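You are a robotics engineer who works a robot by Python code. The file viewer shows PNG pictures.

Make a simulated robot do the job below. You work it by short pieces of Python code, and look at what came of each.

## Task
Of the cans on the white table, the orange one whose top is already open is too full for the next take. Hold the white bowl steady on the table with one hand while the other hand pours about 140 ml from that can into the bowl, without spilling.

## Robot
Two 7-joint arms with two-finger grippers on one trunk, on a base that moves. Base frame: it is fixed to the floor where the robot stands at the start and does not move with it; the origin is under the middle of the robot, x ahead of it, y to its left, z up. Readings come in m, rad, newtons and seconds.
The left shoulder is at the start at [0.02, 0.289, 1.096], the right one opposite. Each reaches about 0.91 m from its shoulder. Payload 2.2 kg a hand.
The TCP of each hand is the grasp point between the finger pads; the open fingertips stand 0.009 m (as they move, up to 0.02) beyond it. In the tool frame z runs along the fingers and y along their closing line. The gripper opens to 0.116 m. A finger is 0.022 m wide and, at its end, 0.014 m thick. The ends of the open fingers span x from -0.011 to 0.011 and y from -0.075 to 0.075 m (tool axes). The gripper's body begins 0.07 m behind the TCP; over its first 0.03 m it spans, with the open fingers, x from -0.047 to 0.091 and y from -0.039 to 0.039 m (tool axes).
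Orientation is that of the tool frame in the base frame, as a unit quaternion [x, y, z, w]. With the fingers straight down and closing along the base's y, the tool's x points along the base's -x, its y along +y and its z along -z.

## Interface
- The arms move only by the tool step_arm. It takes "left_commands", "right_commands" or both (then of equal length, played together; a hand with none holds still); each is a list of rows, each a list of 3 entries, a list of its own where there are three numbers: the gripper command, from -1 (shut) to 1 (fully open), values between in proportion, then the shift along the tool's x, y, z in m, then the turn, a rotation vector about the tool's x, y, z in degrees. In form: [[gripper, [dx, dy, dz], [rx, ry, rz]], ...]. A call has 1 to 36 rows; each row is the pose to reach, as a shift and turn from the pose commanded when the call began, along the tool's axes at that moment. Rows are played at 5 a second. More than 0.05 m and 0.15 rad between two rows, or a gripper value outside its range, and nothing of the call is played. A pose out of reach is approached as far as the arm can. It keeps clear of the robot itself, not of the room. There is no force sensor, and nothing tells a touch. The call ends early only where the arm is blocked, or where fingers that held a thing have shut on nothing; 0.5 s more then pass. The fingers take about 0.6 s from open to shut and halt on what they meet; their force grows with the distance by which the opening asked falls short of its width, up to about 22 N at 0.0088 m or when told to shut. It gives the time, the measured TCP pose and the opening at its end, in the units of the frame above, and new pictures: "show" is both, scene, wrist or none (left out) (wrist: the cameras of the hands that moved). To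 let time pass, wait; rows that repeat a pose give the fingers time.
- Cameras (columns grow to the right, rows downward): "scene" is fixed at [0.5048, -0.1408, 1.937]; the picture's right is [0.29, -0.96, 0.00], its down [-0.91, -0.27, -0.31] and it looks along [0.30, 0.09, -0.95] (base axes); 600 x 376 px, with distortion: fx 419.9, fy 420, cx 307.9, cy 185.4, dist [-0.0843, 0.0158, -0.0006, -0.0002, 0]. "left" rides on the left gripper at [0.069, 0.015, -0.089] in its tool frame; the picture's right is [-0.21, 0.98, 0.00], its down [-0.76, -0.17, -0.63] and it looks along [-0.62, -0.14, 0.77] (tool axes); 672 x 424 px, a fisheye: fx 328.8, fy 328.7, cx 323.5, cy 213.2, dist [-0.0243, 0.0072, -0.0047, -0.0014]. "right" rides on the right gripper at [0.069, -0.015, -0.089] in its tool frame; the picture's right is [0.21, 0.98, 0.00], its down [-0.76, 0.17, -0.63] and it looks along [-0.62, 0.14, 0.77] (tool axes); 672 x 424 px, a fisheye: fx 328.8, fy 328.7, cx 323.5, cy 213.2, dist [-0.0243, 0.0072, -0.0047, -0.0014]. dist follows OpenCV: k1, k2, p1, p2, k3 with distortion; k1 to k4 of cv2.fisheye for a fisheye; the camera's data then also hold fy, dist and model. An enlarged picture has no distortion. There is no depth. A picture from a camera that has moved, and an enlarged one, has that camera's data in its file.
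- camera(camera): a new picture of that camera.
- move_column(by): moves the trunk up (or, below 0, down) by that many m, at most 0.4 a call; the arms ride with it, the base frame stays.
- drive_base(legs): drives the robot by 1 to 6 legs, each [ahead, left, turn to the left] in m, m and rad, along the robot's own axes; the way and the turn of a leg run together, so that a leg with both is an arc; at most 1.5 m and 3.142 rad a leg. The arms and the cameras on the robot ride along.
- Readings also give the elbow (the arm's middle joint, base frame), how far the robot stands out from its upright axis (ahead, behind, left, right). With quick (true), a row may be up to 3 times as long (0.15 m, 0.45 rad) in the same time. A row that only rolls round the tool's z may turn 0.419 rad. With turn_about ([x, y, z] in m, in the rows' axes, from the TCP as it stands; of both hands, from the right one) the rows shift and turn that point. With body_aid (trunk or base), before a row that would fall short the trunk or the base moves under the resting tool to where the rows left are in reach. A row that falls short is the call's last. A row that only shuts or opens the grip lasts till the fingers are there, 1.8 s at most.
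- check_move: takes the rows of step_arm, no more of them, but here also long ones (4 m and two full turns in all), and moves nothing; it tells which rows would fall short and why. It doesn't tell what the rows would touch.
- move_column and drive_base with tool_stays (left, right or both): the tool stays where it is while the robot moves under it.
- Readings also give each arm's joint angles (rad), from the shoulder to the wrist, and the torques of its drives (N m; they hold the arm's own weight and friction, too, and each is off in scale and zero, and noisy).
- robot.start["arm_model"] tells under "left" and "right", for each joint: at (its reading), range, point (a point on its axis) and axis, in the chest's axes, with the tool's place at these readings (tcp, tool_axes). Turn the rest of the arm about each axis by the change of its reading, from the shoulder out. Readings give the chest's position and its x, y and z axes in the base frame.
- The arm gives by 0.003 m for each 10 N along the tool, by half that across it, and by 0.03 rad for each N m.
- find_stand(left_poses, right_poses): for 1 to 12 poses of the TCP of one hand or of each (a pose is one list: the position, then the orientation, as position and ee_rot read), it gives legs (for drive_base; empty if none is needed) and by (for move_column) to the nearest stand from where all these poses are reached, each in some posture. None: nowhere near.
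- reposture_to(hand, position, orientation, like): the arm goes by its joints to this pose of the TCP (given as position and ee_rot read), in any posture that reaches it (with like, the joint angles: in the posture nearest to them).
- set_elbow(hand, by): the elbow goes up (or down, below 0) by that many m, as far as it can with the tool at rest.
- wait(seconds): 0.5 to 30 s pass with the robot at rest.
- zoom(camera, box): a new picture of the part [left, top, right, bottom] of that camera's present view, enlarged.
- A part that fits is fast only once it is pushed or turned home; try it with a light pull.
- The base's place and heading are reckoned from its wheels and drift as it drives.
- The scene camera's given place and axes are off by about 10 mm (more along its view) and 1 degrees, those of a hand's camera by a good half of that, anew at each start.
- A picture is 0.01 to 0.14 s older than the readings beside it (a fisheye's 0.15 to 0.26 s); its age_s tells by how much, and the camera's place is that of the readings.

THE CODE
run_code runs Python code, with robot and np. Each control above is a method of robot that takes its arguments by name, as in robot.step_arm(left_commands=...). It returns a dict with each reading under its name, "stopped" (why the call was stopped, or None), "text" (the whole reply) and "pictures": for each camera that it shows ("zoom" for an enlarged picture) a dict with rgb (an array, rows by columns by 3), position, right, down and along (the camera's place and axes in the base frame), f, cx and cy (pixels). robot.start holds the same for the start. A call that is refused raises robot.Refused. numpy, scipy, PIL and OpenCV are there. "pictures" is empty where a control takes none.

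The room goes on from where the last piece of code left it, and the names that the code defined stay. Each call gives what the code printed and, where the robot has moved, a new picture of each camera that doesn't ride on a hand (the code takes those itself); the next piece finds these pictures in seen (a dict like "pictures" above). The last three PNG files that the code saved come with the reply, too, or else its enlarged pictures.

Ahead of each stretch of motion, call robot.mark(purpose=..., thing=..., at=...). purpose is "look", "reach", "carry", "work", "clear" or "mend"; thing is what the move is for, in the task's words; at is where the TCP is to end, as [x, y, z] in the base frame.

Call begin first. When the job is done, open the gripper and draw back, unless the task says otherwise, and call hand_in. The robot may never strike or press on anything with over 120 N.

Request:
begin()

```text
The code runs in /workdir/runs/start0.
t: 0.0
left_position: [0.5509, 0.254, 1.2155]
left_ee_rot: [0.0, 1.0, 0.0, -0.001]
left_width: 0.1143
left_joint angles: [2.681, -0.024, 0.066, 1.15, -0.009, -1.527, 0.07]
left_joint torques: [19.1, -0.38, 0.76, -7.59, -0.27, -0.06, 0.02]
left_elbow: [0.2131, 0.2791, 1.4097]
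right_position: [0.4524, -0.1406, 1.1607]
right_ee_rot: [0.0, 1.0, 0.0, 0.0]
right_width: 0.1144
right_joint angles: [2.89, -0.049, 0.356, 1.614, -0.045, -1.272, 0.37]
right_joint torques: [14.89, 4.4, 0.34, -8.16, -0.04, 0.12, -0.16]
right_elbow: [0.1398, -0.2604, 1.4405]
trunk travel left (down, up): [-0.239, 0.251]
robot x, y, heading: [0.0005, 0.0028, -0.001]
stands out: [0.598, 0.274, 0.348, 0.348]
chest position: [0.003, 0.0006, 1.0941]
chest axes: [[1.0, 0.0, -0.0037], [0.0, 1.0, -0.0005], [0.0037, 0.0005, 1.0]]
at 0 s; pictures: scene
```

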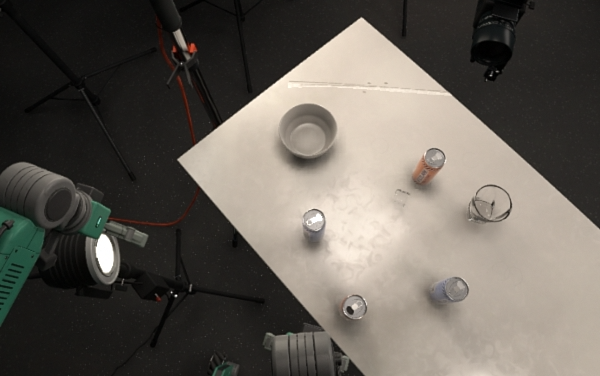

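```python
import numpy as np, cv2, json
from PIL import Image
S=robot.start
print(S.keys())
print(S['arm_model'])
p=S['pictures']['scene']
print({k:v for k,v in p.items() if k!='rgb'})
def save(pic,name,scale=1):
    im=Image.fromarray(pic['rgb'] if isinstance(pic,dict) else pic)
    if scale!=1: im=im.resize((int(im.width*scale),int(im.height*scale)),Image.LANCZOS)
    im.save(name)
save(p,'scene.png',2)
L0=robot.camera(camera='left'); R0=robot.camera(camera='right')
print(L0['text'])
save(L0['pictures']['left'],'l.png',1.5); save(R0['pictures']['right'],'r.png',1.5)
print({k:v for k,v in L0['pictures']['left'].items() if k!='rgb'})
```

```text
dict_keys(['stopped', 'text', 't', 'left_position', 'left_ee_rot', 'left_width', 'left_joint angles', 'left_joint torques', 'left_elbow', 'right_position', 'right_ee_rot', 'right_width', 'right_joint angles', 'right_joint torques', 'right_elbow', 'trunk travel left (down, up)', 'robot x, y, heading', 'stands out', 'chest position', 'chest axes', 'pictures', 'arm_model'])
{'left': {'at': [2.681, -0.02374, 0.0665, 1.1507, -0.00838, -1.52716, 0.07051], 'range': [[-1.15192, 2.96706], [-0.40143, 2.56563], [-2.56563, 2.56563], [0.03491, 2.51327], [-2.86234, 2.86234], [-2.00713, 2.00713], [-3.00197, 3.00197]], 'point': [[0.016, 0.2151, 0.0012], [0.016, 0.2881, 0.0012], [0.0641, 0.2854, 0.0992], [0.2045, 0.2772, 0.314], [0.3129, 0.2698, 0.3412], [0.5406, 0.2538, 0.3327], [0.541, 0.2538, 0.2777]], 'axis': [[0.0, -1.0, -0.0005], [-0.8974, -0.0002, 0.4412], [-0.4411, 0.0241, -0.8971], [0.0701, 0.9975, -0.0076], [-0.9968, 0.0703, 0.0373], [-0.0704, -0.9975, -0.0008], [-0.0064, -0.0003, 1.0]], 'slides': [False, False, False, False, False, False, False], 'tcp': [0.542, 0.2538, 0.1251], 'tool_axes': [[-1.0, -0.0001, -0.0064], [-0.0001, 1.0, 0.0003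], [0.0064, 0.0003, -1.0]]}, 'right': {'at': [2.89009, -0.04922, 0.35605, 1.61478, -0.0452, -1.27182, 0.37018], 'range': [[-1.15192, 2.96706], [-0.40143, 2.56563], [-2.56563, 2.56563], [0.03491, 2.51327], [-2.86234, 2.86234], [-2.00713, 2.00713], [-3.00197, 3.00197]], 'point': [[0.016, -0.2161, 0.001], [0.016, -0.2891, 0.001], [0.0427, -0.2838, 0.1067], [0.1335, -0.2604, 0.3457], [0.2383, -0.2213, 0.3446], [0.4423, -0.1423, 0.2786], [0.4427, -0.1422, 0.2236]], 'axis': [[0.0, -1.0, -0.0005], [0.9694, 0.0001, -0.2454], [0.2451, 0.0488, 0.9683], [-0.3492, 0.9361, 0.0412], [0.8928, 0.3458, -0.2888], [0.3617, -0.9323, 0.002], [0.0064, 0.0004, -1.0]], 'slides': [False, False, False, False, False, False, False], 'tcp': [0.4437, -0.1422, 0.071], 'tool_axes': [[-1.0, 0.0, -0.0064], [0.0, 1.0, 0.0004], [0.0064, 0.0004, -1.0]]}}
{'position': array([ 0.5048, -0.1408,  1.937 ]), 'right': array([ 0.2861, -0.9582,  0.    ]), 'down': array([-0.9106, -0.2719, -0.3112]), 'along': array([ 0.2982,  0.089 , -0.9503]), 'f': 419.9, 'cx': 307.9, 'cy': 185.4, 'fy': 420.0, 'dist': array([-0.0843,  0.0158, -0.0006, -0.0002,  0.    ]), 'model': 'radial', 'age_s': 0.112}
taken
{'position': array([0.4819, 0.2708, 1.3034]), 'right': array([ 0.2157,  0.9764, -0.001 ]), 'down': array([ 0.7567, -0.1666,  0.6322]), 'along': array([ 0.6172, -0.1371, -0.7748]), 'f': 328.8, 'cx': 323.5, 'cy': 213.2, 'fy': 328.7, 'dist': array([-0.0243,  0.0072, -0.0047, -0.0014]), 'model': 'fisheye', 'age_s': 0.19}
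at 0 s; pictures: scene.png, l.png, r.png
```

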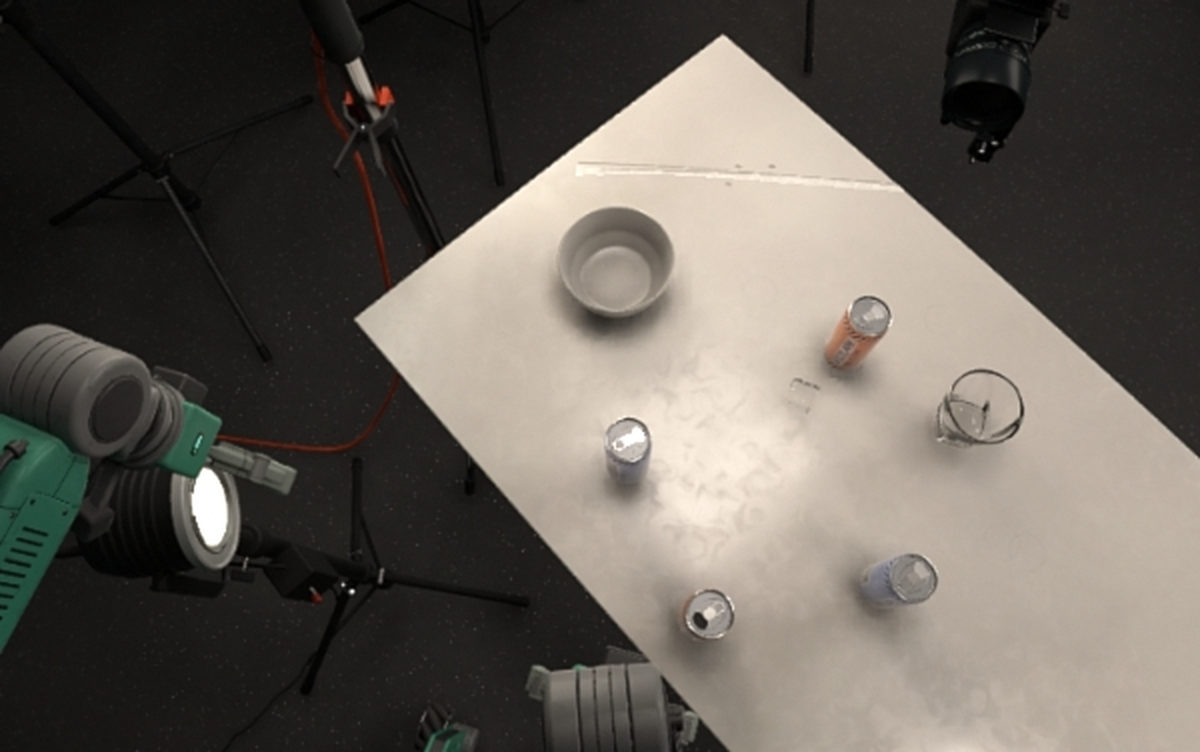

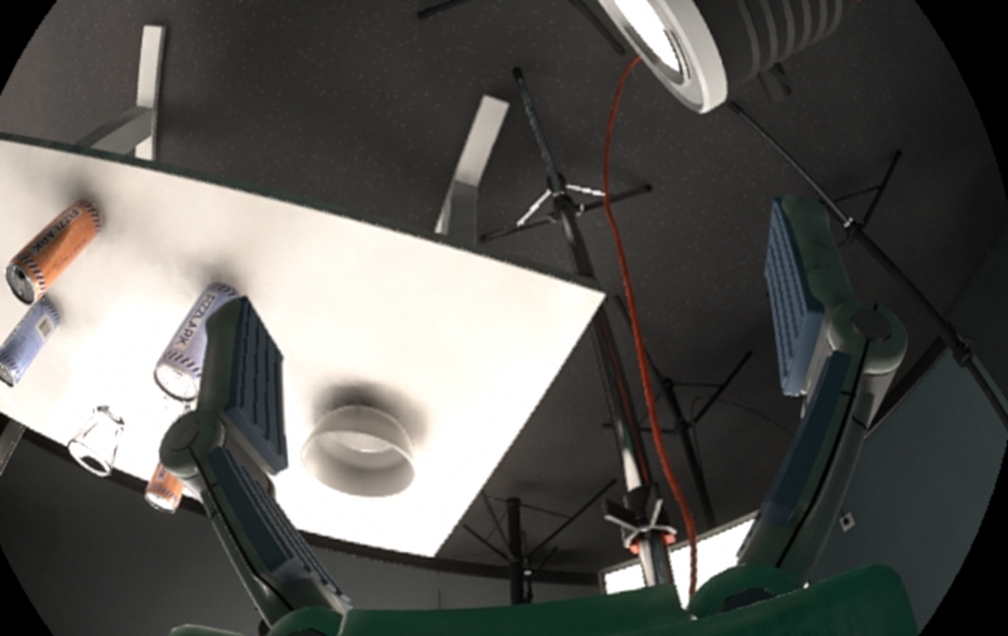

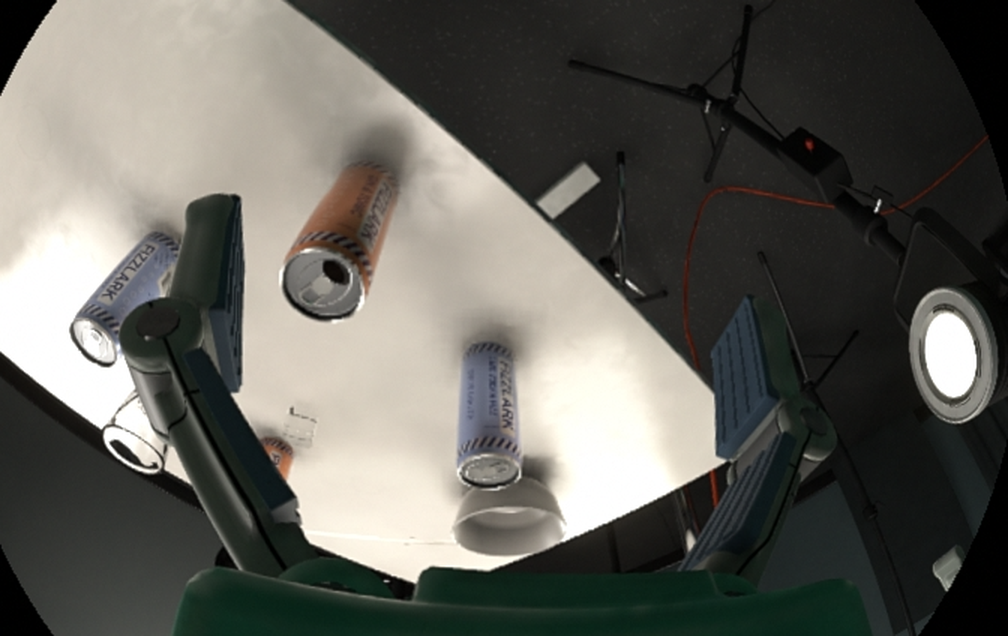

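```python
Z={}
def zoom(cam,box,name,scale=1):
    r=robot.zoom(camera=cam,box=box)
    z=r['pictures']['zoom']; Z[name]=z
    save(z,name+'.png',scale)
    print(name,z['rgb'].shape,{k:v for k,v in z.items() if k!='rgb'})
    return z
zoom('scene',[325,280,385,340],'z_can')
zoom('scene',[268,92,348,172],'z_bowl')
zoom('right',[170,95,290,225],'zr_can')
```

```text
z_can (377, 600, 3) {'position': array([ 0.5048, -0.1408,  1.937 ]), 'right': array([ 0.2861, -0.9582,  0.    ]), 'down': array([-0.9106, -0.2719, -0.3112]), 'along': array([ 0.2982,  0.089 , -0.9503]), 'f': 2555.3, 'cx': 9.5, 'cy': -578.3, 'age_s': 0.112}
z_bowl (377, 600, 3) {'position': array([ 0.5048, -0.1408,  1.937 ]), 'right': array([ 0.2861, -0.9582,  0.    ]), 'down': array([-0.9106, -0.2719, -0.3112]), 'along': array([ 0.2982,  0.089 , -0.9503]), 'f': 1966.5, 'cx': 299.5, 'cy': 439.1, 'age_s': 0.112}
zr_can (672, 672, 3) {'position': array([ 0.3823, -0.1556,  1.2507]), 'right': array([-0.2153,  0.9765, -0.0016]), 'down': array([0.7573, 0.168 , 0.631 ]), 'along': array([ 0.6166,  0.1347, -0.7757]), 'f': 1490.7, 'cx': 810.7, 'cy': 613.9, 'age_s': 0.177}
at 0 s; pictures: z_can.png, z_bowl.png, zr_can.png
```

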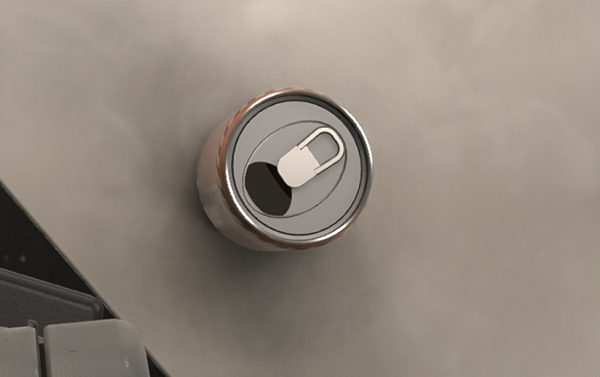

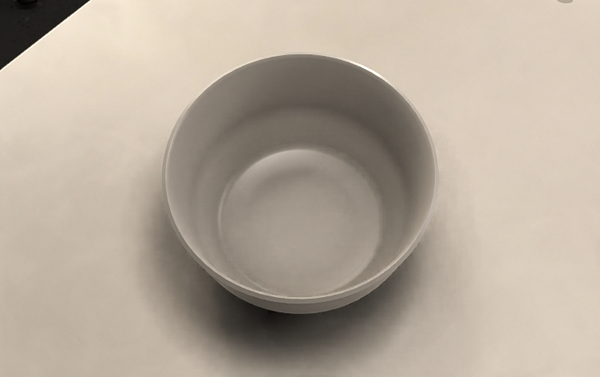

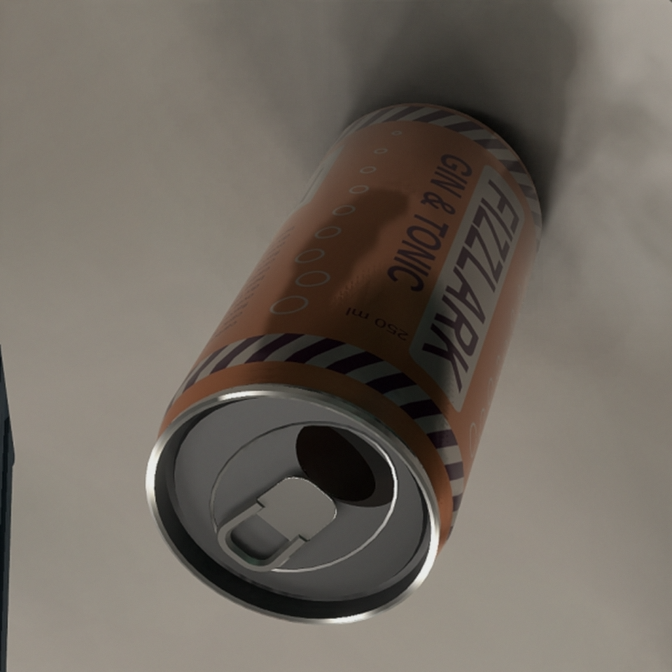

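```python
zoom('scene',[400,138,460,198],'z_can2')
zoom('left',[185,255,295,345],'zl_bowl')
zoom('right',[290,215,390,385],'zr_bowl')
```

```text
z_can2 (377, 600, 3) {'position': array([ 0.5048, -0.1408,  1.937 ]), 'right': array([ 0.2861, -0.9582,  0.    ]), 'down': array([-0.9106, -0.2719, -0.3112]), 'along': array([ 0.2982,  0.089 , -0.9503]), 'f': 2606.9, 'cx': -465.3, 'cy': 297.3, 'age_s': 0.112}
zl_bowl (672, 672, 3) {'position': array([0.4819, 0.2708, 1.3034]), 'right': array([ 0.2157,  0.9764, -0.001 ]), 'down': array([ 0.7567, -0.1666,  0.6322]), 'along': array([ 0.6172, -0.1371, -0.7748]), 'f': 1709.3, 'cx': 821.5, 'cy': -164.7, 'age_s': 0.19}
zr_bowl (672, 672, 3) {'position': array([ 0.3823, -0.1556,  1.2507]), 'right': array([-0.2153,  0.9765, -0.0016]), 'down': array([0.7573, 0.168 , 0.631 ]), 'along': array([ 0.6166,  0.1347, -0.7757]), 'f': 1148.2, 'cx': 269.9, 'cy': -6.3, 'age_s': 0.177}
at 0 s; pictures: z_can2.png, zl_bowl.png, zr_bowl.png
```

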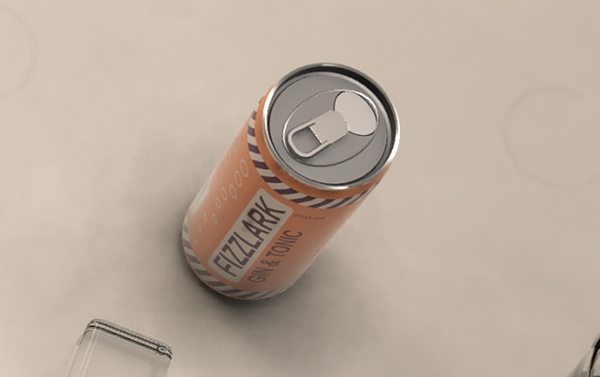

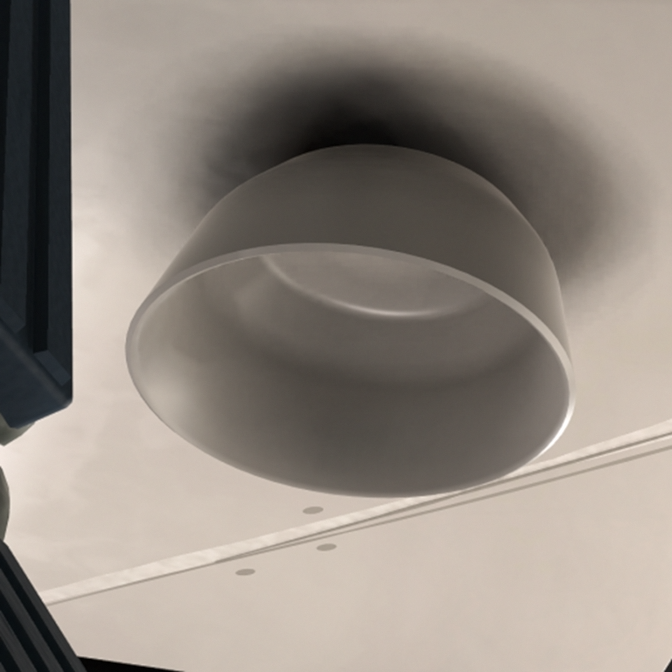

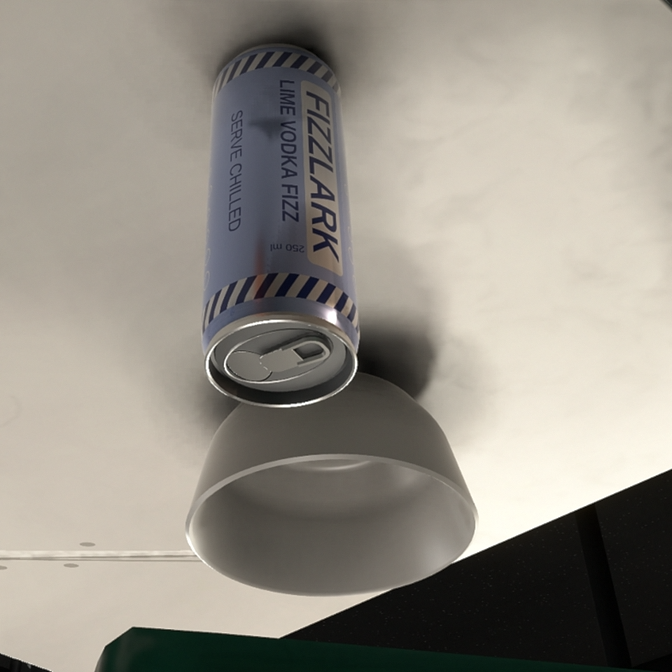

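```python
zoom('left',[0,120,90,215],'zl_can')
zoom('scene',[285,195,345,255],'z_blue')
zoom('scene',[150,0,600,376],'z_all',2)
```

```text
zl_can (672, 672, 3) {'position': array([0.4819, 0.2708, 1.3034]), 'right': array([ 0.2157,  0.9764, -0.001 ]), 'down': array([ 0.7567, -0.1666,  0.6322]), 'along': array([ 0.6172, -0.1371, -0.7748]), 'f': 831.5, 'cx': 1398.4, 'cy': 533.7, 'age_s': 0.19}
z_blue (377, 600, 3) {'position': array([ 0.5048, -0.1408,  1.937 ]), 'right': array([ 0.2861, -0.9582,  0.    ]), 'down': array([-0.9106, -0.2719, -0.3112]), 'along': array([ 0.2982,  0.089 , -0.9503]), 'f': 2625.8, 'cx': 255.4, 'cy': -60.3, 'age_s': 0.112}
z_all (377, 600, 3) {'position': array([ 0.5048, -0.1408,  1.937 ]), 'right': array([ 0.2861, -0.9582,  0.    ]), 'down': array([-0.9106, -0.2719, -0.3112]), 'along': array([ 0.2982,  0.089 , -0.9503]), 'f': 397.2, 'cx': 289.0, 'cy': 185.2, 'age_s': 0.112}
at 0 s; pictures: zl_can.png, z_blue.png, z_all.png
```

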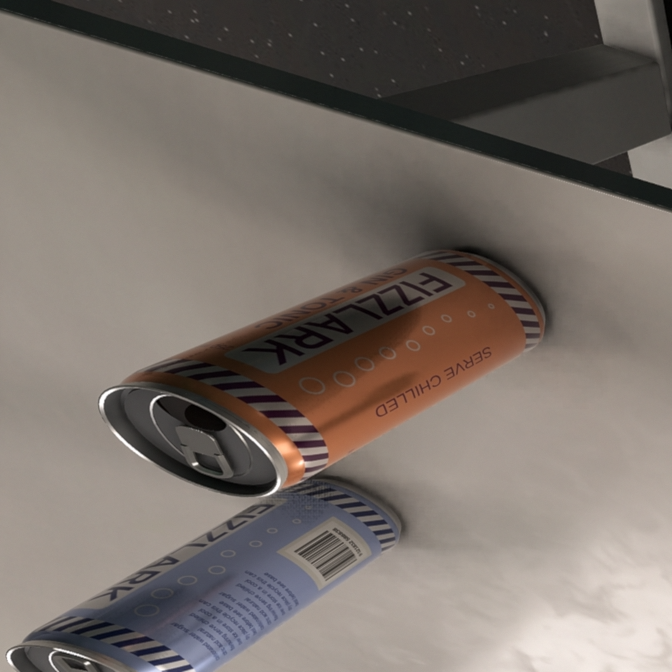

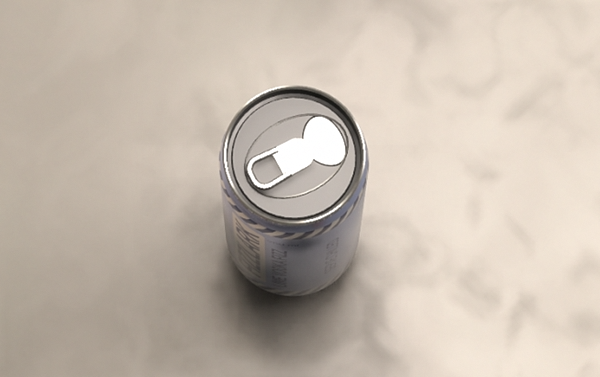

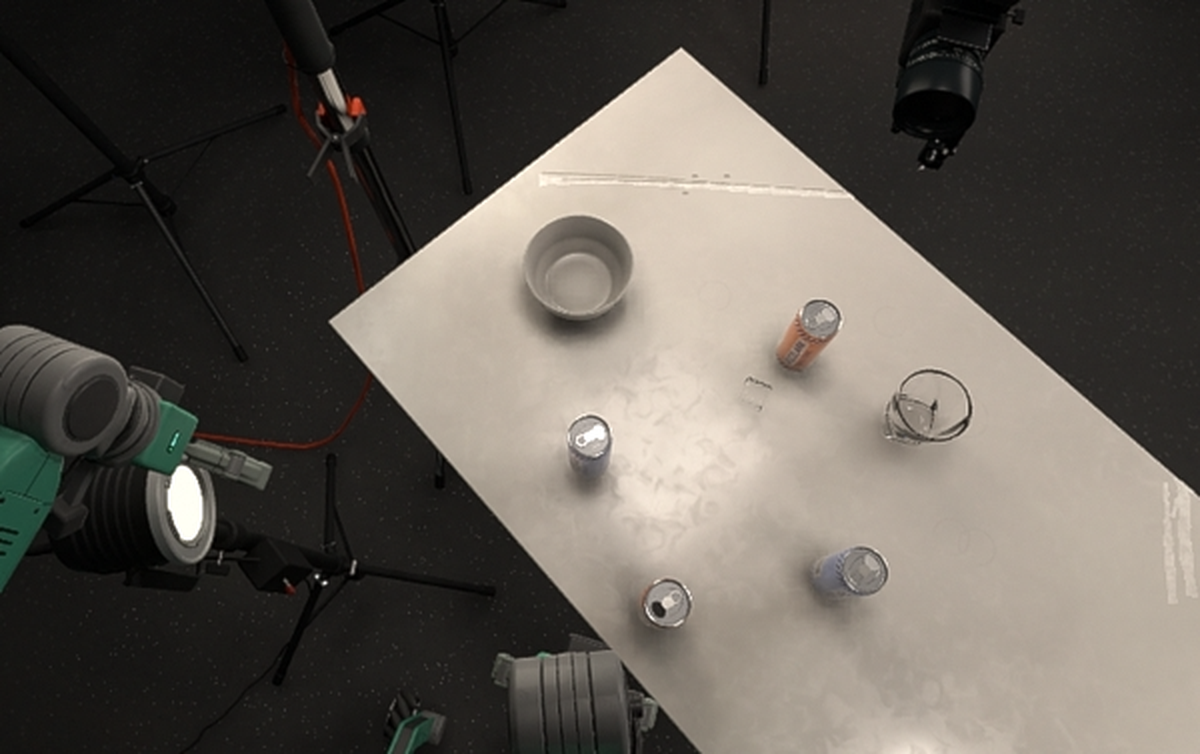

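```python
from scipy.spatial.transform import Rotation as Rot
from scipy.optimize import least_squares
np.set_printoptions(precision=4,suppress=True,linewidth=150)
def camR(p): 
    M=np.array([p['right'],p['down'],p['along']],float).T
    U,_,Vt=np.linalg.svd(M); return U@Vt
def Kof(p): return np.array([[p['f'],0,p['cx']],[0,p.get('fy',p['f']),p['cy']],[0,0,1.]])
def ray(p,uv):
    uv=np.array(uv,float).reshape(-1,1,2); K=Kof(p); m=p.get('model')
    if m=='fisheye': n=cv2.fisheye.undistortPoints(uv,K,np.array(p['dist'],float))
    elif m=='radial': n=cv2.undistortPoints(uv,K,np.array(p['dist'],float))
    else: n=cv2.undistortPoints(uv,K,None)
    n=n.reshape(-1,2); d=np.c_[n,np.ones(len(n))]@camR(p).T
    d/=np.linalg.norm(d,axis=1)[:,None]
    return d if len(d)>1 else d[0]
def proj(p,X):
    X=np.array(X,float).reshape(-1,3); c=(X-p['position'])@camR(p); m=p.get('model')
    if m=='fisheye':
        r=np.hypot(c[:,0],c[:,1]); th=np.arctan2(r,c[:,2]); k=p['dist']
        td=th*(1+k[0]*th**2+k[1]*th**4+k[2]*th**6+k[3]*th**8)
        n=c[:,:2]*(td/np.maximum(r,1e-12))[:,None]
    else:
        n=c[:,:2]/c[:,2:]
        if m=='radial':
            k1,k2,p1,p2,k3=p['dist']; x,y=n.T; r2=x*x+y*y; g=1+k1*r2+k2*r2**2+k3*r2**3
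            n=np.c_[x*g+2*p1*x*y+p2*(r2+2*x*x),y*g+p1*(r2+2*y*y)+2*p2*x*y]
    return np.c_[n[:,0]*p['f']+p['cx'],n[:,1]*p.get('fy',p['f'])+p['cy']]
def tri(obs):
    A=np.zeros((3,3));b=np.zeros(3)
    for p,uv in obs:
        d=ray(p,uv);M=np.eye(3)-np.outer(d,d);A+=M;b+=M@p['position']
    X=np.linalg.solve(A,b)
    res=[np.linalg.norm(np.cross(X-p['position'],ray(p,uv))) for p,uv in obs]
    return X,np.array(res)
def onz(p,uv,z):
    d=np.atleast_2d(ray(p,uv)); t=(z-p['position'][2])/d[:,2]
    X=p['position']+d*t[:,None]
    return X if len(X)>1 else X[0]
sc=S['pictures']['scene']; l0=L0['pictures']['left']; r0=R0['pictures']['right']
print('can top',tri([(Z['z_can'],(299,168)),(Z['zr_can'],(294,503)),(Z['zl_can'],(193,440))]))
print('can top RL',tri([(Z['zr_can'],(294,503)),(Z['zl_can'],(193,440))]))
print('bowl',tri([(Z['z_bowl'],(301,177)),(Z['zl_bowl'],(350,365)),(Z['zr_bowl'],(332,521))]))
print('blue',tri([(Z['z_blue'],(294,156)),(Z['zr_bowl'],(281,363))]))
print('corner',tri([(sc,(177.5,160)),(l0,(605/1.5,293/1.5))]))
print('corner2',tri([(sc,(361.5,17.5)),(l0,(434/1.5,556/1.5))]))
print('dot',tri([(Z['z_all'],(685/2,193/2)),(Z['zl_bowl'],(313,510)),(Z['zr_bowl'],(88,545))]))
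print('dot',tri([(Z['z_all'],(695/2,176/2)),(Z['zl_bowl'],(326,547)),(Z['zr_bowl'],(71,565))]))
```

```text
can top (array([ 0.5562, -0.2215,  1.0296]), array([0.0074, 0.0076, 0.0045]))
can top RL (array([ 0.5499, -0.2127,  1.036 ]), array([0.0015, 0.0015]))
bowl (array([ 0.9547, -0.002 ,  0.959 ]), array([0.0051, 0.0008, 0.0052]))
blue (array([ 0.7147, -0.0856,  1.0298]), array([0.0066, 0.0066]))
corner (array([0.8089, 0.3266, 0.8761]), array([0.0056, 0.0056]))
corner2 (array([ 1.4016, -0.0434,  0.8903]), array([0.0025, 0.0025]))
dot (array([ 1.1435, -0.113 ,  0.8957]), array([0.0034, 0.0005, 0.0029]))
dot (array([ 1.1763, -0.1205,  0.8951]), array([0.0031, 0.0004, 0.0027]))
at 0 s; pictures: none, as the robot has not moved
```

```python
zt=0.897
print('table',onz(sc,[(177.5,160),(361.5,17.5),(330,337),(362,375),(599,229),(250,246)],zt))
print('table L',onz(l0,np.array([(605,293),(5,140),(300,215)])/1.5,zt))
print('table R',onz(r0,np.array([(288,2),(500,180),(710,390)])/1.5,zt))
print('lamp',tri([(sc,(105,254)),(l0,(648/1.5,25/1.5)),(r0,(951/1.5,352/1.5))]))
print('tripod hub',tri([(sc,(181,288)),(r0,(715/1.5,103/1.5))]))
print('tripod feet sc',onz(sc,[(263,301),(178.5,230),(153,346)],0.01))
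print('tripod feet r',onz(r0,np.array([(570,63),(708,180),(750,6)])/1.5,0.01))
print('table feet l',onz(l0,np.array([(485,95),(508,102),(144,25),(165,27),(465,183),(145,108)])/1.5,0.02))
print('table feet r',onz(r0,np.array([(582,163),(599,180)])/1.5,0.02))
print('box',tri([(sc,(159,298.5)),(r0,(810/1.5,145/1.5))]))
zoom('right',[340,0,672,300],'zr_lamp',1.4)
zoom('scene',[0,150,330,376],'z_lamp',1.8)
zoom('left',[60,0,460,200],'zl_floor',1.4)
```

```text
table [[ 0.7997  0.3121  0.897 ]
 [ 1.3938 -0.046   0.897 ]
 [ 0.486  -0.2008  0.897 ]
 [ 0.4255 -0.2949  0.897 ]
 [ 0.934  -0.81    0.897 ]
 [ 0.6372  0.0496  0.897 ]]
table L [[ 0.7973  0.3283  0.897 ]
 [ 0.4005 -0.3156  0.897 ]
 [ 0.6402  0.0529  0.897 ]]
table R [[ 0.4108 -0.2926  0.897 ]
 [ 0.5255 -0.113   0.897 ]
 [ 0.7092  0.1811  0.897 ]]
lamp (array([0.5107, 0.3474, 1.0177]), array([0.0127, 0.0118, 0.0063]))
tripod hub (array([0.48  , 0.381 , 0.2359]), array([0.0003, 0.0003]))
tripod feet sc [[0.5323 0.0764 0.01  ]
 [0.7234 0.5601 0.01  ]
 [0.205  0.4783 0.01  ]]
tripod feet r [[0.5251 0.088  0.01  ]
 [0.7235 0.5735 0.01  ]
 [0.2003 0.5021 0.01  ]]
table feet l [[ 0.77    0.2052  0.02  ]
 [ 0.8015  0.2596  0.02  ]
 [ 0.2215 -0.6803  0.02  ]
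 [ 0.2659 -0.6101  0.02  ]
 [ 1.0085  0.0951  0.02  ]
 [ 0.4659 -0.7905  0.02  ]]
table feet r [[0.7792 0.1936 0.02  ]
 [0.8147 0.2545 0.02  ]]
box (array([0.4362, 0.287 , 0.7107]), array([0.0043, 0.0043]))
zr_lamp (672, 672, 3) {'position': array([ 0.3823, -0.1556,  1.2507]), 'right': array([-0.2153,  0.9765, -0.0016]), 'down': array([0.7573, 0.168 , 0.631 ]), 'along': array([ 0.6166,  0.1347, -0.7757]), 'f': 156.7, 'cx': 335.8, 'cy': 335.8, 'age_s': 0.177}
z_lamp (377, 600, 3) {'position': array([ 0.5048, -0.1408,  1.937 ]), 'right': array([ 0.2861, -0.9582,  0.    ]), 'down': array([-0.9106, -0.2719, -0.3112]), 'along': array([ 0.2982,  0.089 , -0.9503]), 'f': 659.4, 'cx': 516.0, 'cy': 57.8, 'age_s': 0.112}
zl_floor (672, 672, 3) {'position': array([0.4819, 0.2708, 1.3034]), 'right': array([ 0.2157,  0.9764, -0.001 ]), 'down': array([ 0.7567, -0.1666,  0.6322]), 'along': array([ 0.6172, -0.1371, -0.7748]), 'f': 350.1, 'cx': 484.9, 'cy': 539.3, 'age_s': 0.19}
at 0 s; pictures: zr_lamp.png, z_lamp.png, zl_floor.png
```

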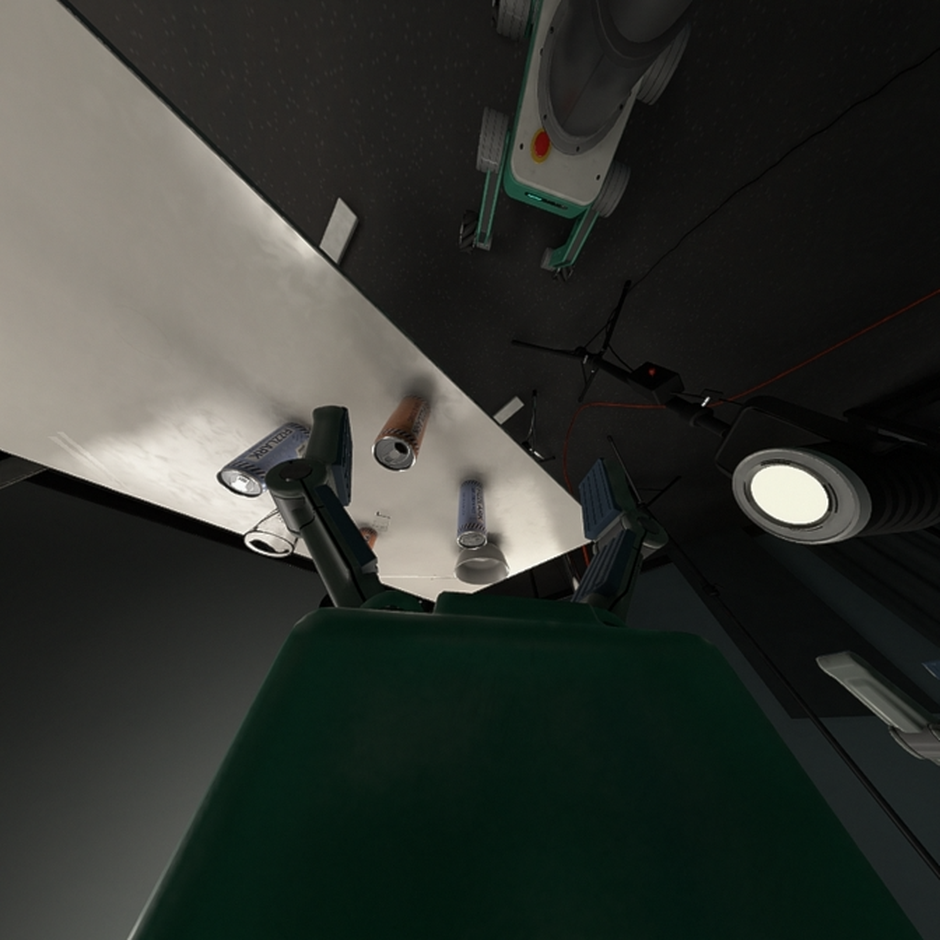

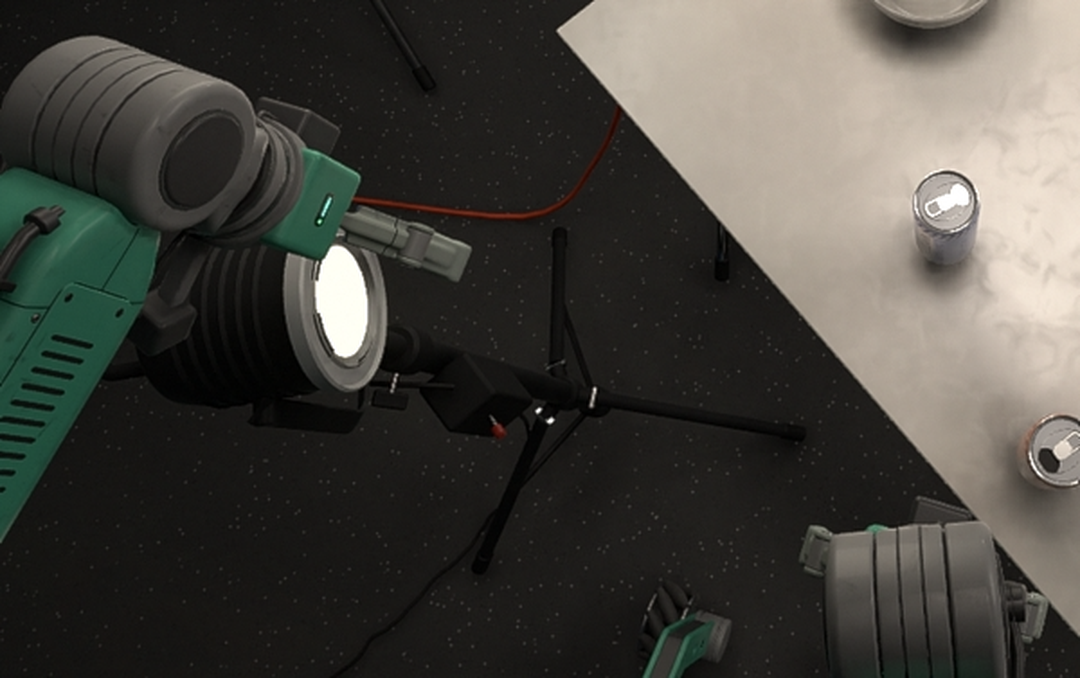

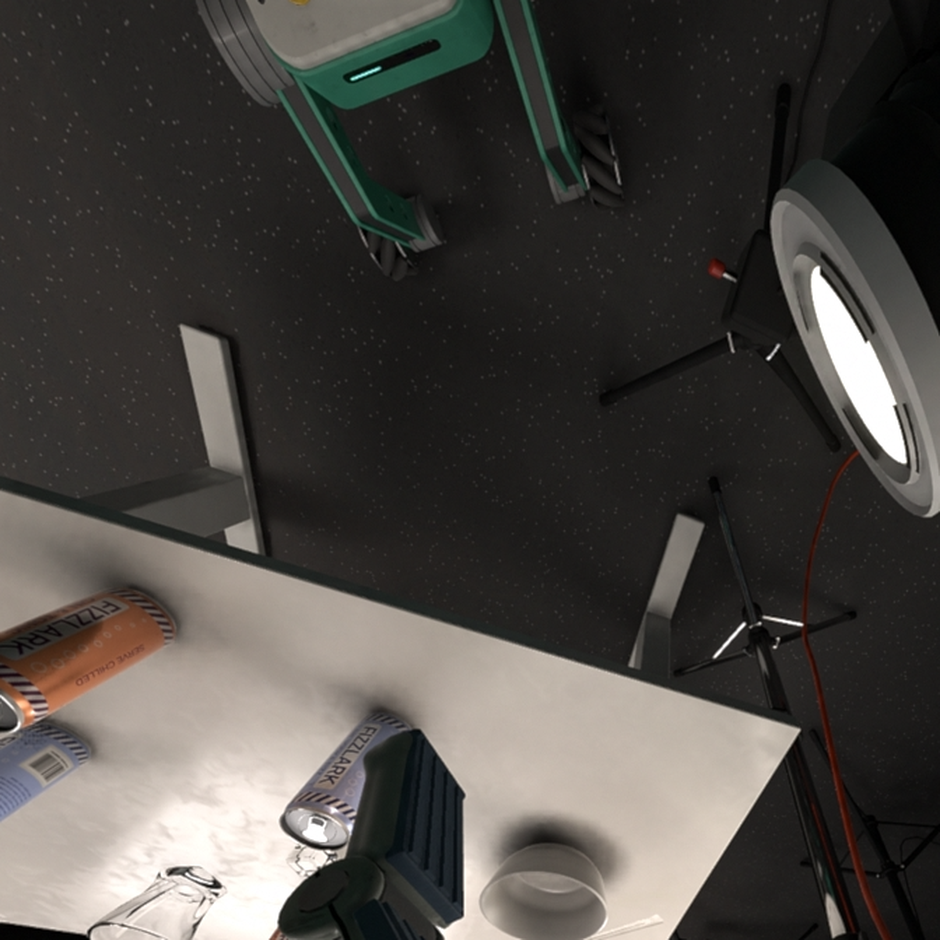

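```python
zf=Z['zl_floor']; zl=Z['zr_lamp']
print('wheels',onz(zf,np.array([(400,277),(365,240),(622,205),(612,115),(440,240),(560,200)])/1.4,0.05))
print('wheels r',onz(zl,np.array([(465,250),(570,278),(480,140),(628,185),(690,50),(497,15)])/1.4,0.06))
print('foot r',onz(zl,np.array([(338,198),(357,217)])/1.4,0.03))
print('foot l',onz(zf,np.array([(180,325),(225,338),(677,514),(703,522),(604,399),(713,482)])/1.4,0.03))
print(robot.find_stand.__doc__)
zoom('left',[340,0,672,300],'zl_lamp',1.4)
zoom('right',[0,0,330,300],'zr_right',1.4)
zoom('right',[560,130,672,320],'zr_lamp2',1.2)
```

```text
wheels [[ 0.2624 -0.207   0.05  ]
 [ 0.2065 -0.241   0.05  ]
 [ 0.2649  0.2172  0.05  ]
 [ 0.1683  0.2294  0.05  ]
 [ 0.2353 -0.1108  0.05  ]
 [ 0.2363  0.115   0.05  ]]
wheels r [[ 0.2654 -0.2035  0.06  ]
 [ 0.2527  0.2316  0.06  ]
 [ 0.0147 -0.2068  0.06  ]
 [-0.0074  0.306   0.06  ]
 [-0.247   0.3191  0.06  ]
 [-0.1779 -0.2094  0.06  ]]
foot r [[ 0.2309 -0.6743  0.03  ]
 [ 0.2636 -0.6126  0.03  ]]
foot l [[ 0.2267 -0.6732  0.03  ]
 [ 0.2621 -0.6024  0.03  ]
 [ 0.7684  0.2017  0.03  ]
 [ 0.7993  0.2592  0.03  ]
 [ 0.5176  0.1002  0.03  ]
 [ 0.72    0.2976  0.03  ]]
None
zl_lamp (672, 672, 3) {'position': array([0.4819, 0.2708, 1.3034]), 'right': array([ 0.2157,  0.9764, -0.001 ]), 'down': array([ 0.7567, -0.1666,  0.6322]), 'along': array([ 0.6172, -0.1371, -0.7748]), 'f': 156.7, 'cx': 335.8, 'cy': 335.8, 'age_s': 0.19}
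zr_right (672, 672, 3) {'position': array([ 0.3823, -0.1556,  1.2507]), 'right': array([-0.2153,  0.9765, -0.0016]), 'down': array([0.7573, 0.168 , 0.631 ]), 'along': array([ 0.6166,  0.1347, -0.7757]), 'f': 259.2, 'cx': 555.8, 'cy': 555.8, 'age_s': 0.177}
zr_lamp2 (672, 672, 3) {'position': array([ 0.3823, -0.1556,  1.2507]), 'right': array([-0.2153,  0.9765, -0.0016]), 'down': array([0.7573, 0.168 , 0.631 ]), 'along': array([ 0.6166,  0.1347, -0.7757]), 'f': 156.7, 'cx': 335.8, 'cy': 335.8, 'age_s': 0.177}
at 0 s; pictures: zl_lamp.png, zr_right.png, zr_lamp2.png
```

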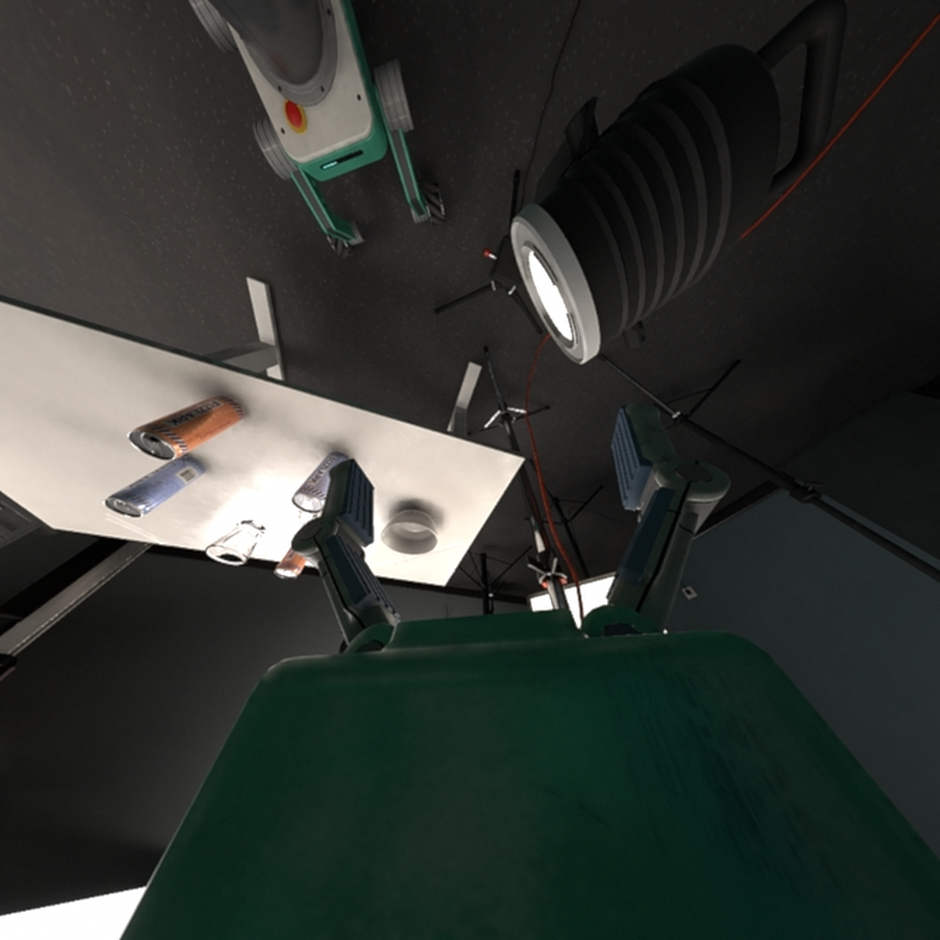

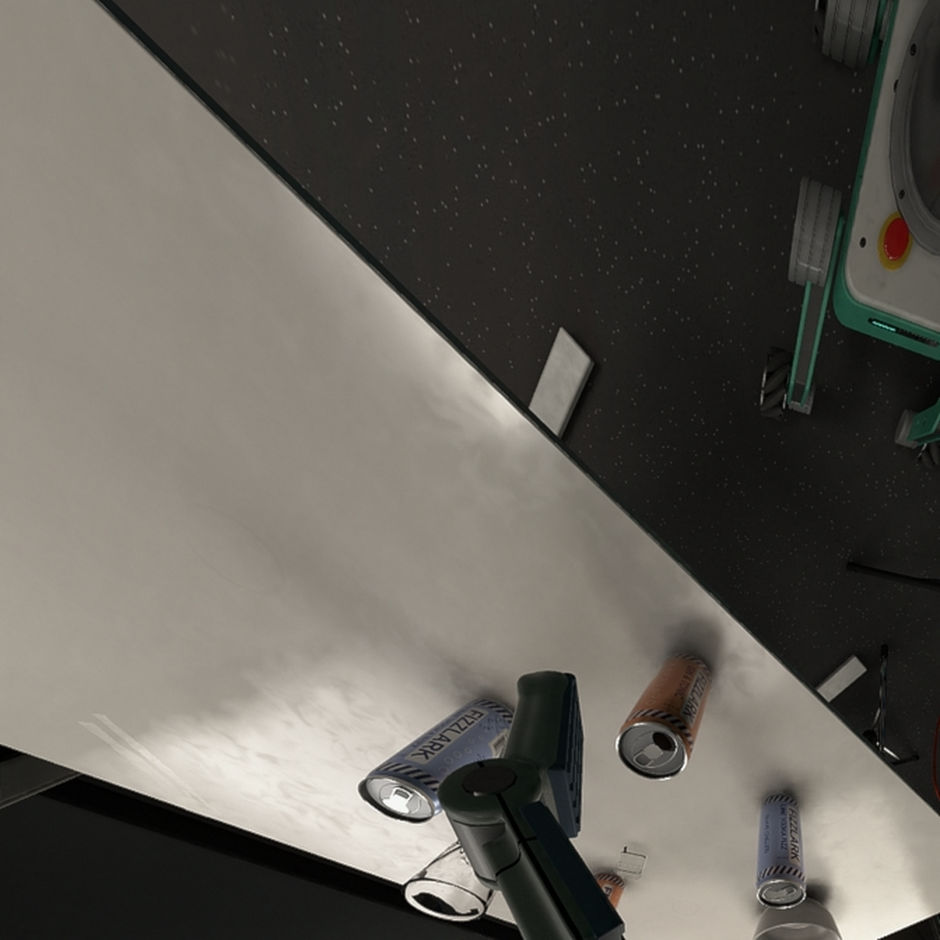

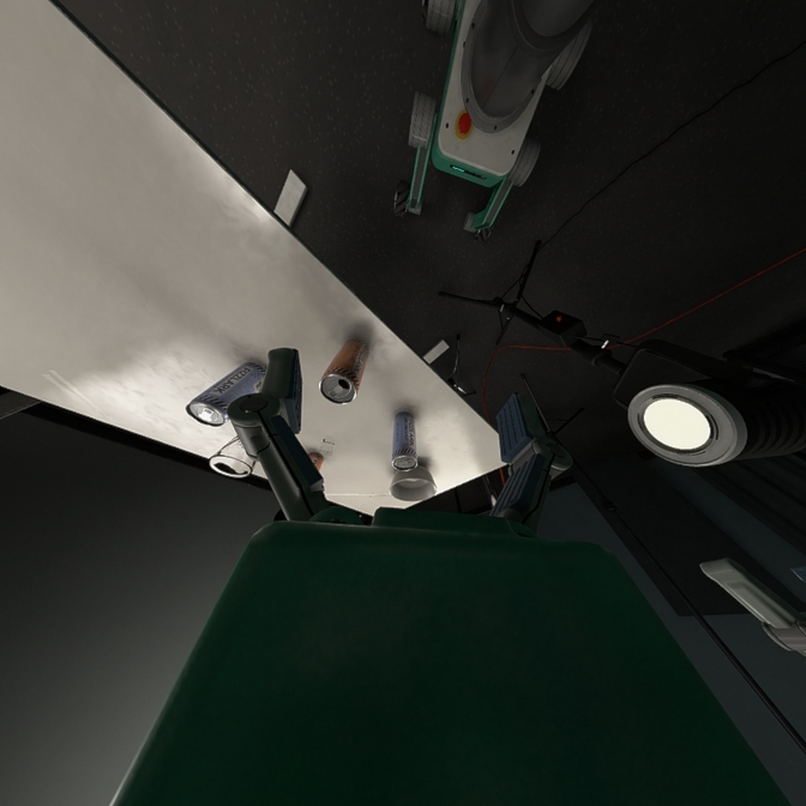

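```python
from scipy.ndimage import map_coordinates, gaussian_filter
def circ(c,r,n=90,a0=0,a1=2*np.pi):
    a=np.linspace(a0,a1,n,endpoint=False); return np.c_[c[0]+r*np.cos(a),c[1]+r*np.sin(a),np.full(n,c[2])]
def overlay(p,curves,name,scale=2,pts=None,crop=None):
    im=cv2.resize(np.ascontiguousarray(p['rgb']),None,fx=scale,fy=scale,interpolation=cv2.INTER_CUBIC)
    cols=[(255,0,0),(0,255,0),(0,128,255),(255,255,0),(255,0,255),(0,255,255)]
    for i,c in enumerate(curves):
        for u in proj(p,c):
            if np.all(np.abs(u)<5000): cv2.circle(im,tuple(np.round((u+0.5)*scale-0.5).astype(int).tolist()),1,cols[i%6],-1)
    if pts is not None:
        for u in pts: cv2.circle(im,tuple(np.round((np.array(u)+0.5)*scale-0.5).astype(int).tolist()),1,(0,255,255),-1)
    if crop is not None: im=im[int(crop[1]*scale):int(crop[3]*scale),int(crop[0]*scale):int(crop[2]*scale)]
    if name: Image.fromarray(im).save(name)
    return im
for nm,uv in dict(or2=(435,158),blue2=(457,289),blue1=(314,220),can=(355,307)).items(): print(nm,onz(sc,uv,1.031))
print('glass',onz(sc,(481,211),0.9),onz(sc,(493,203),1.0),'cube',onz(sc,(401,198),0.91))
def fitcirc(P):
    A=np.c_[2*P[:,0],2*P[:,1],np.ones(len(P))]; s=np.linalg.lstsq(A,(P[:,:2]**2).sum(1),rcond=None)[0]
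    r=np.sqrt(s[2]+s[0]**2+s[1]**2); return s[:2],r,np.std(np.hypot(*(P[:,:2]-s[:2]).T))
rim={'z_bowl':[(163,175),(300,53),(438,175),(300,303),(200,91),(400,90),(205,266),(395,266)],
'zl_bowl':[(125,345),(320,243),(576,400),(400,497),(200,260),(500,290),(200,440),(520,470)],
'zr_bowl':[(186,525),(330,454),(478,520),(335,596),(240,469),(430,471),(240,580),(430,576)]}
for k,v in rim.items(): print(k,fitcirc(onz(Z[k],v,0.96)))
crim={'z_can':[(225,168),(299,92),(373,168),(299,245)],'zr_can':[(146,475),(270,385),(440,530),(320,624)],'zl_can':[(99,405),(140,383),(287,470),(250,497)]}
for k,v in crim.items(): print(k,fitcirc(onz(Z[k],v,1.033)))
```

```text
or2 [ 0.9387 -0.3216  1.031 ]
blue2 [ 0.6573 -0.4272  1.031 ]
blue1 [ 0.7158 -0.0919  1.031 ]
can [ 0.561  -0.2268  1.031 ]
glass [ 0.8914 -0.4925  0.9   ] [ 0.8816 -0.4833  1.    ] cube [ 0.8627 -0.2827  0.91  ]
z_bowl (array([ 0.9575, -0.0061]), np.float64(0.07512847188069059), np.float64(0.0004444777971544417))
zl_bowl (array([ 0.9605, -0.0022]), np.float64(0.07710159725208311), np.float64(0.0011911531418296896))
zr_bowl (array([0.9619, 0.0049]), np.float64(0.07701947588506536), np.float64(0.0007308501849437683))
z_can (array([ 0.561 , -0.2267]), np.float64(0.025060209935436076), np.float64(8.270587406517136e-05))
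zr_can (array([ 0.5523, -0.2127]), np.float64(0.02578635030576619), np.float64(0.00018731932561512135))
zl_can (array([ 0.5534, -0.2201]), np.float64(0.026639311237265987), np.float64(0.000499925843140686))
at 0 s; pictures: none, as the robot has not moved
```

```python
AM=S['arm_model']
def rotax(a,t):
    K=np.array([[0,-a[2],a[1]],[a[2],0,-a[0]],[-a[1],a[0],0]]); return np.eye(3)+np.sin(t)*K+(1-np.cos(t))*K@K
MOD={h:dict(at=np.array(AM[h]['at']),rng=np.array(AM[h]['range']),pt=np.array(AM[h]['point']),ax=np.array(AM[h]['axis'])/np.linalg.norm(AM[h]['axis'],axis=1)[:,None],tcp=np.array(AM[h]['tcp']),R=Rot.from_matrix(np.array(AM[h]['tool_axes']).T).as_matrix()) for h in ('left','right')}
def chest_of(r): return np.array(r['chest position']),Rot.from_matrix(np.array(r['chest axes']).T).as_matrix()
C0=chest_of(S)
def Rz(t): return rotax(np.array([0,0,1.]),t)
def chest_at(x,y,hd,dz=0): return Rz(hd)@C0[0]+np.array([x,y,dz]),Rz(hd)@C0[1]
def fk(h,q,C):
    m=MOD[h]; R=C[1].copy(); t=C[0].copy(); P=[];A=[]
    for i in range(7):
        P.append(R@m['pt'][i]+t);A.append(R@m['ax'][i])
        Ri=rotax(m['ax'][i],q[i]-m['at'][i]); t=t+R@(m['pt'][i]-Ri@m['pt'][i]); R=R@Ri
    return R@m['tcp']+t,R@m['R'],np.array(P),np.array(A)
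def ik(h,p,Rt,q0,C,it=60,qref=None,kn=0.0):
    q=np.array(q0,float); m=MOD[h]
    for k in range(it):
        x,R,P,A=fk(h,q,C)
        e=np.r_[p-x,0.3*Rot.from_matrix(Rt@R.T).as_rotvec()]
        if np.linalg.norm(e)<2e-4 and (kn==0 or k>10): break
        J=np.r_[np.cross(A,x-P).T,0.3*A.T]
        Jp=J.T@np.linalg.inv(J@J.T+1e-4*np.eye(6)); dq=Jp@e
        if kn and k<10: dq+=kn*(np.eye(7)-Jp@J)@(qref-q)
        dq*=min(1,0.3/np.abs(dq).max()); q=np.clip(q+dq,m['rng'][:,0]+0.02,m['rng'][:,1]-0.02)
    return q,np.linalg.norm(e)
for h in MOD:
    x,R,P,A=fk(h,S[h+'_joint angles'],C0); print(h,x,S[h+'_position']); print(P)
    x,R,P,A=fk(h,np.zeros(7),C0); print('zero',x);print(R);print(np.c_[P,A])
```

```text
left [0.5456 0.2547 1.2173] [0.5509, 0.254, 1.2155]
[[0.019  0.2157 1.0951]
 [0.019  0.2887 1.0951]
 [0.0675 0.286  1.1929]
 [0.2087 0.2779 1.4072]
 [0.3171 0.2705 1.4341]
 [0.5448 0.2546 1.4249]
 [0.5451 0.2546 1.3699]]
zero [0.0191 0.2887 0.1875]
[[-1.     -0.0001  0.0001]
 [-0.0001  1.     -0.    ]
 [-0.0001 -0.     -1.    ]]
[[ 0.019   0.2157  1.0951 -0.     -1.     -0.    ]
 [ 0.019   0.2887  1.0952  1.      0.     -0.    ]
 [ 0.0191  0.2886  0.986   0.0001 -0.0001  1.    ]
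 [-0.0122  0.2887  0.7311 -0.      1.      0.    ]
 [ 0.019   0.2887  0.6236 -0.     -0.0001  1.    ]
 [ 0.019   0.2888  0.3952  0.     -1.     -0.    ]
 [ 0.0191  0.2887  0.3402 -0.0001  0.      1.    ]]
right [ 0.4471 -0.1415  1.1638] [0.4524, -0.1406, 1.1607]
[[ 0.019  -0.2155  1.0951]
 [ 0.019  -0.2885  1.0952]
 [ 0.0461 -0.2832  1.2008]
 [ 0.1378 -0.2597  1.4394]
 [ 0.2426 -0.2206  1.438 ]
 [ 0.4464 -0.1417  1.3714]
 [ 0.4466 -0.1415  1.3164]]
zero [ 0.019  -0.2884  0.1876]
[[-1.     -0.0001  0.    ]
 [-0.0001  1.      0.0002]
 [-0.      0.0002 -1.    ]]
[[ 0.019  -0.2155  1.0951 -0.     -1.     -0.    ]
 [ 0.019  -0.2885  1.0951 -1.     -0.      0.0001]
 [ 0.0191 -0.2885  0.986  -0.0001  0.0001 -1.    ]
 [-0.0123 -0.2884  0.7312 -0.      1.      0.0001]
 [ 0.0189 -0.2885  0.6238 -0.0001  0.0001 -1.    ]
 [ 0.0189 -0.2885  0.3953 -0.     -1.     -0.0001]
 [ 0.019  -0.2884  0.3402  0.      0.0002 -1.    ]]
at 0 s; pictures: none, as the robot has not moved
```

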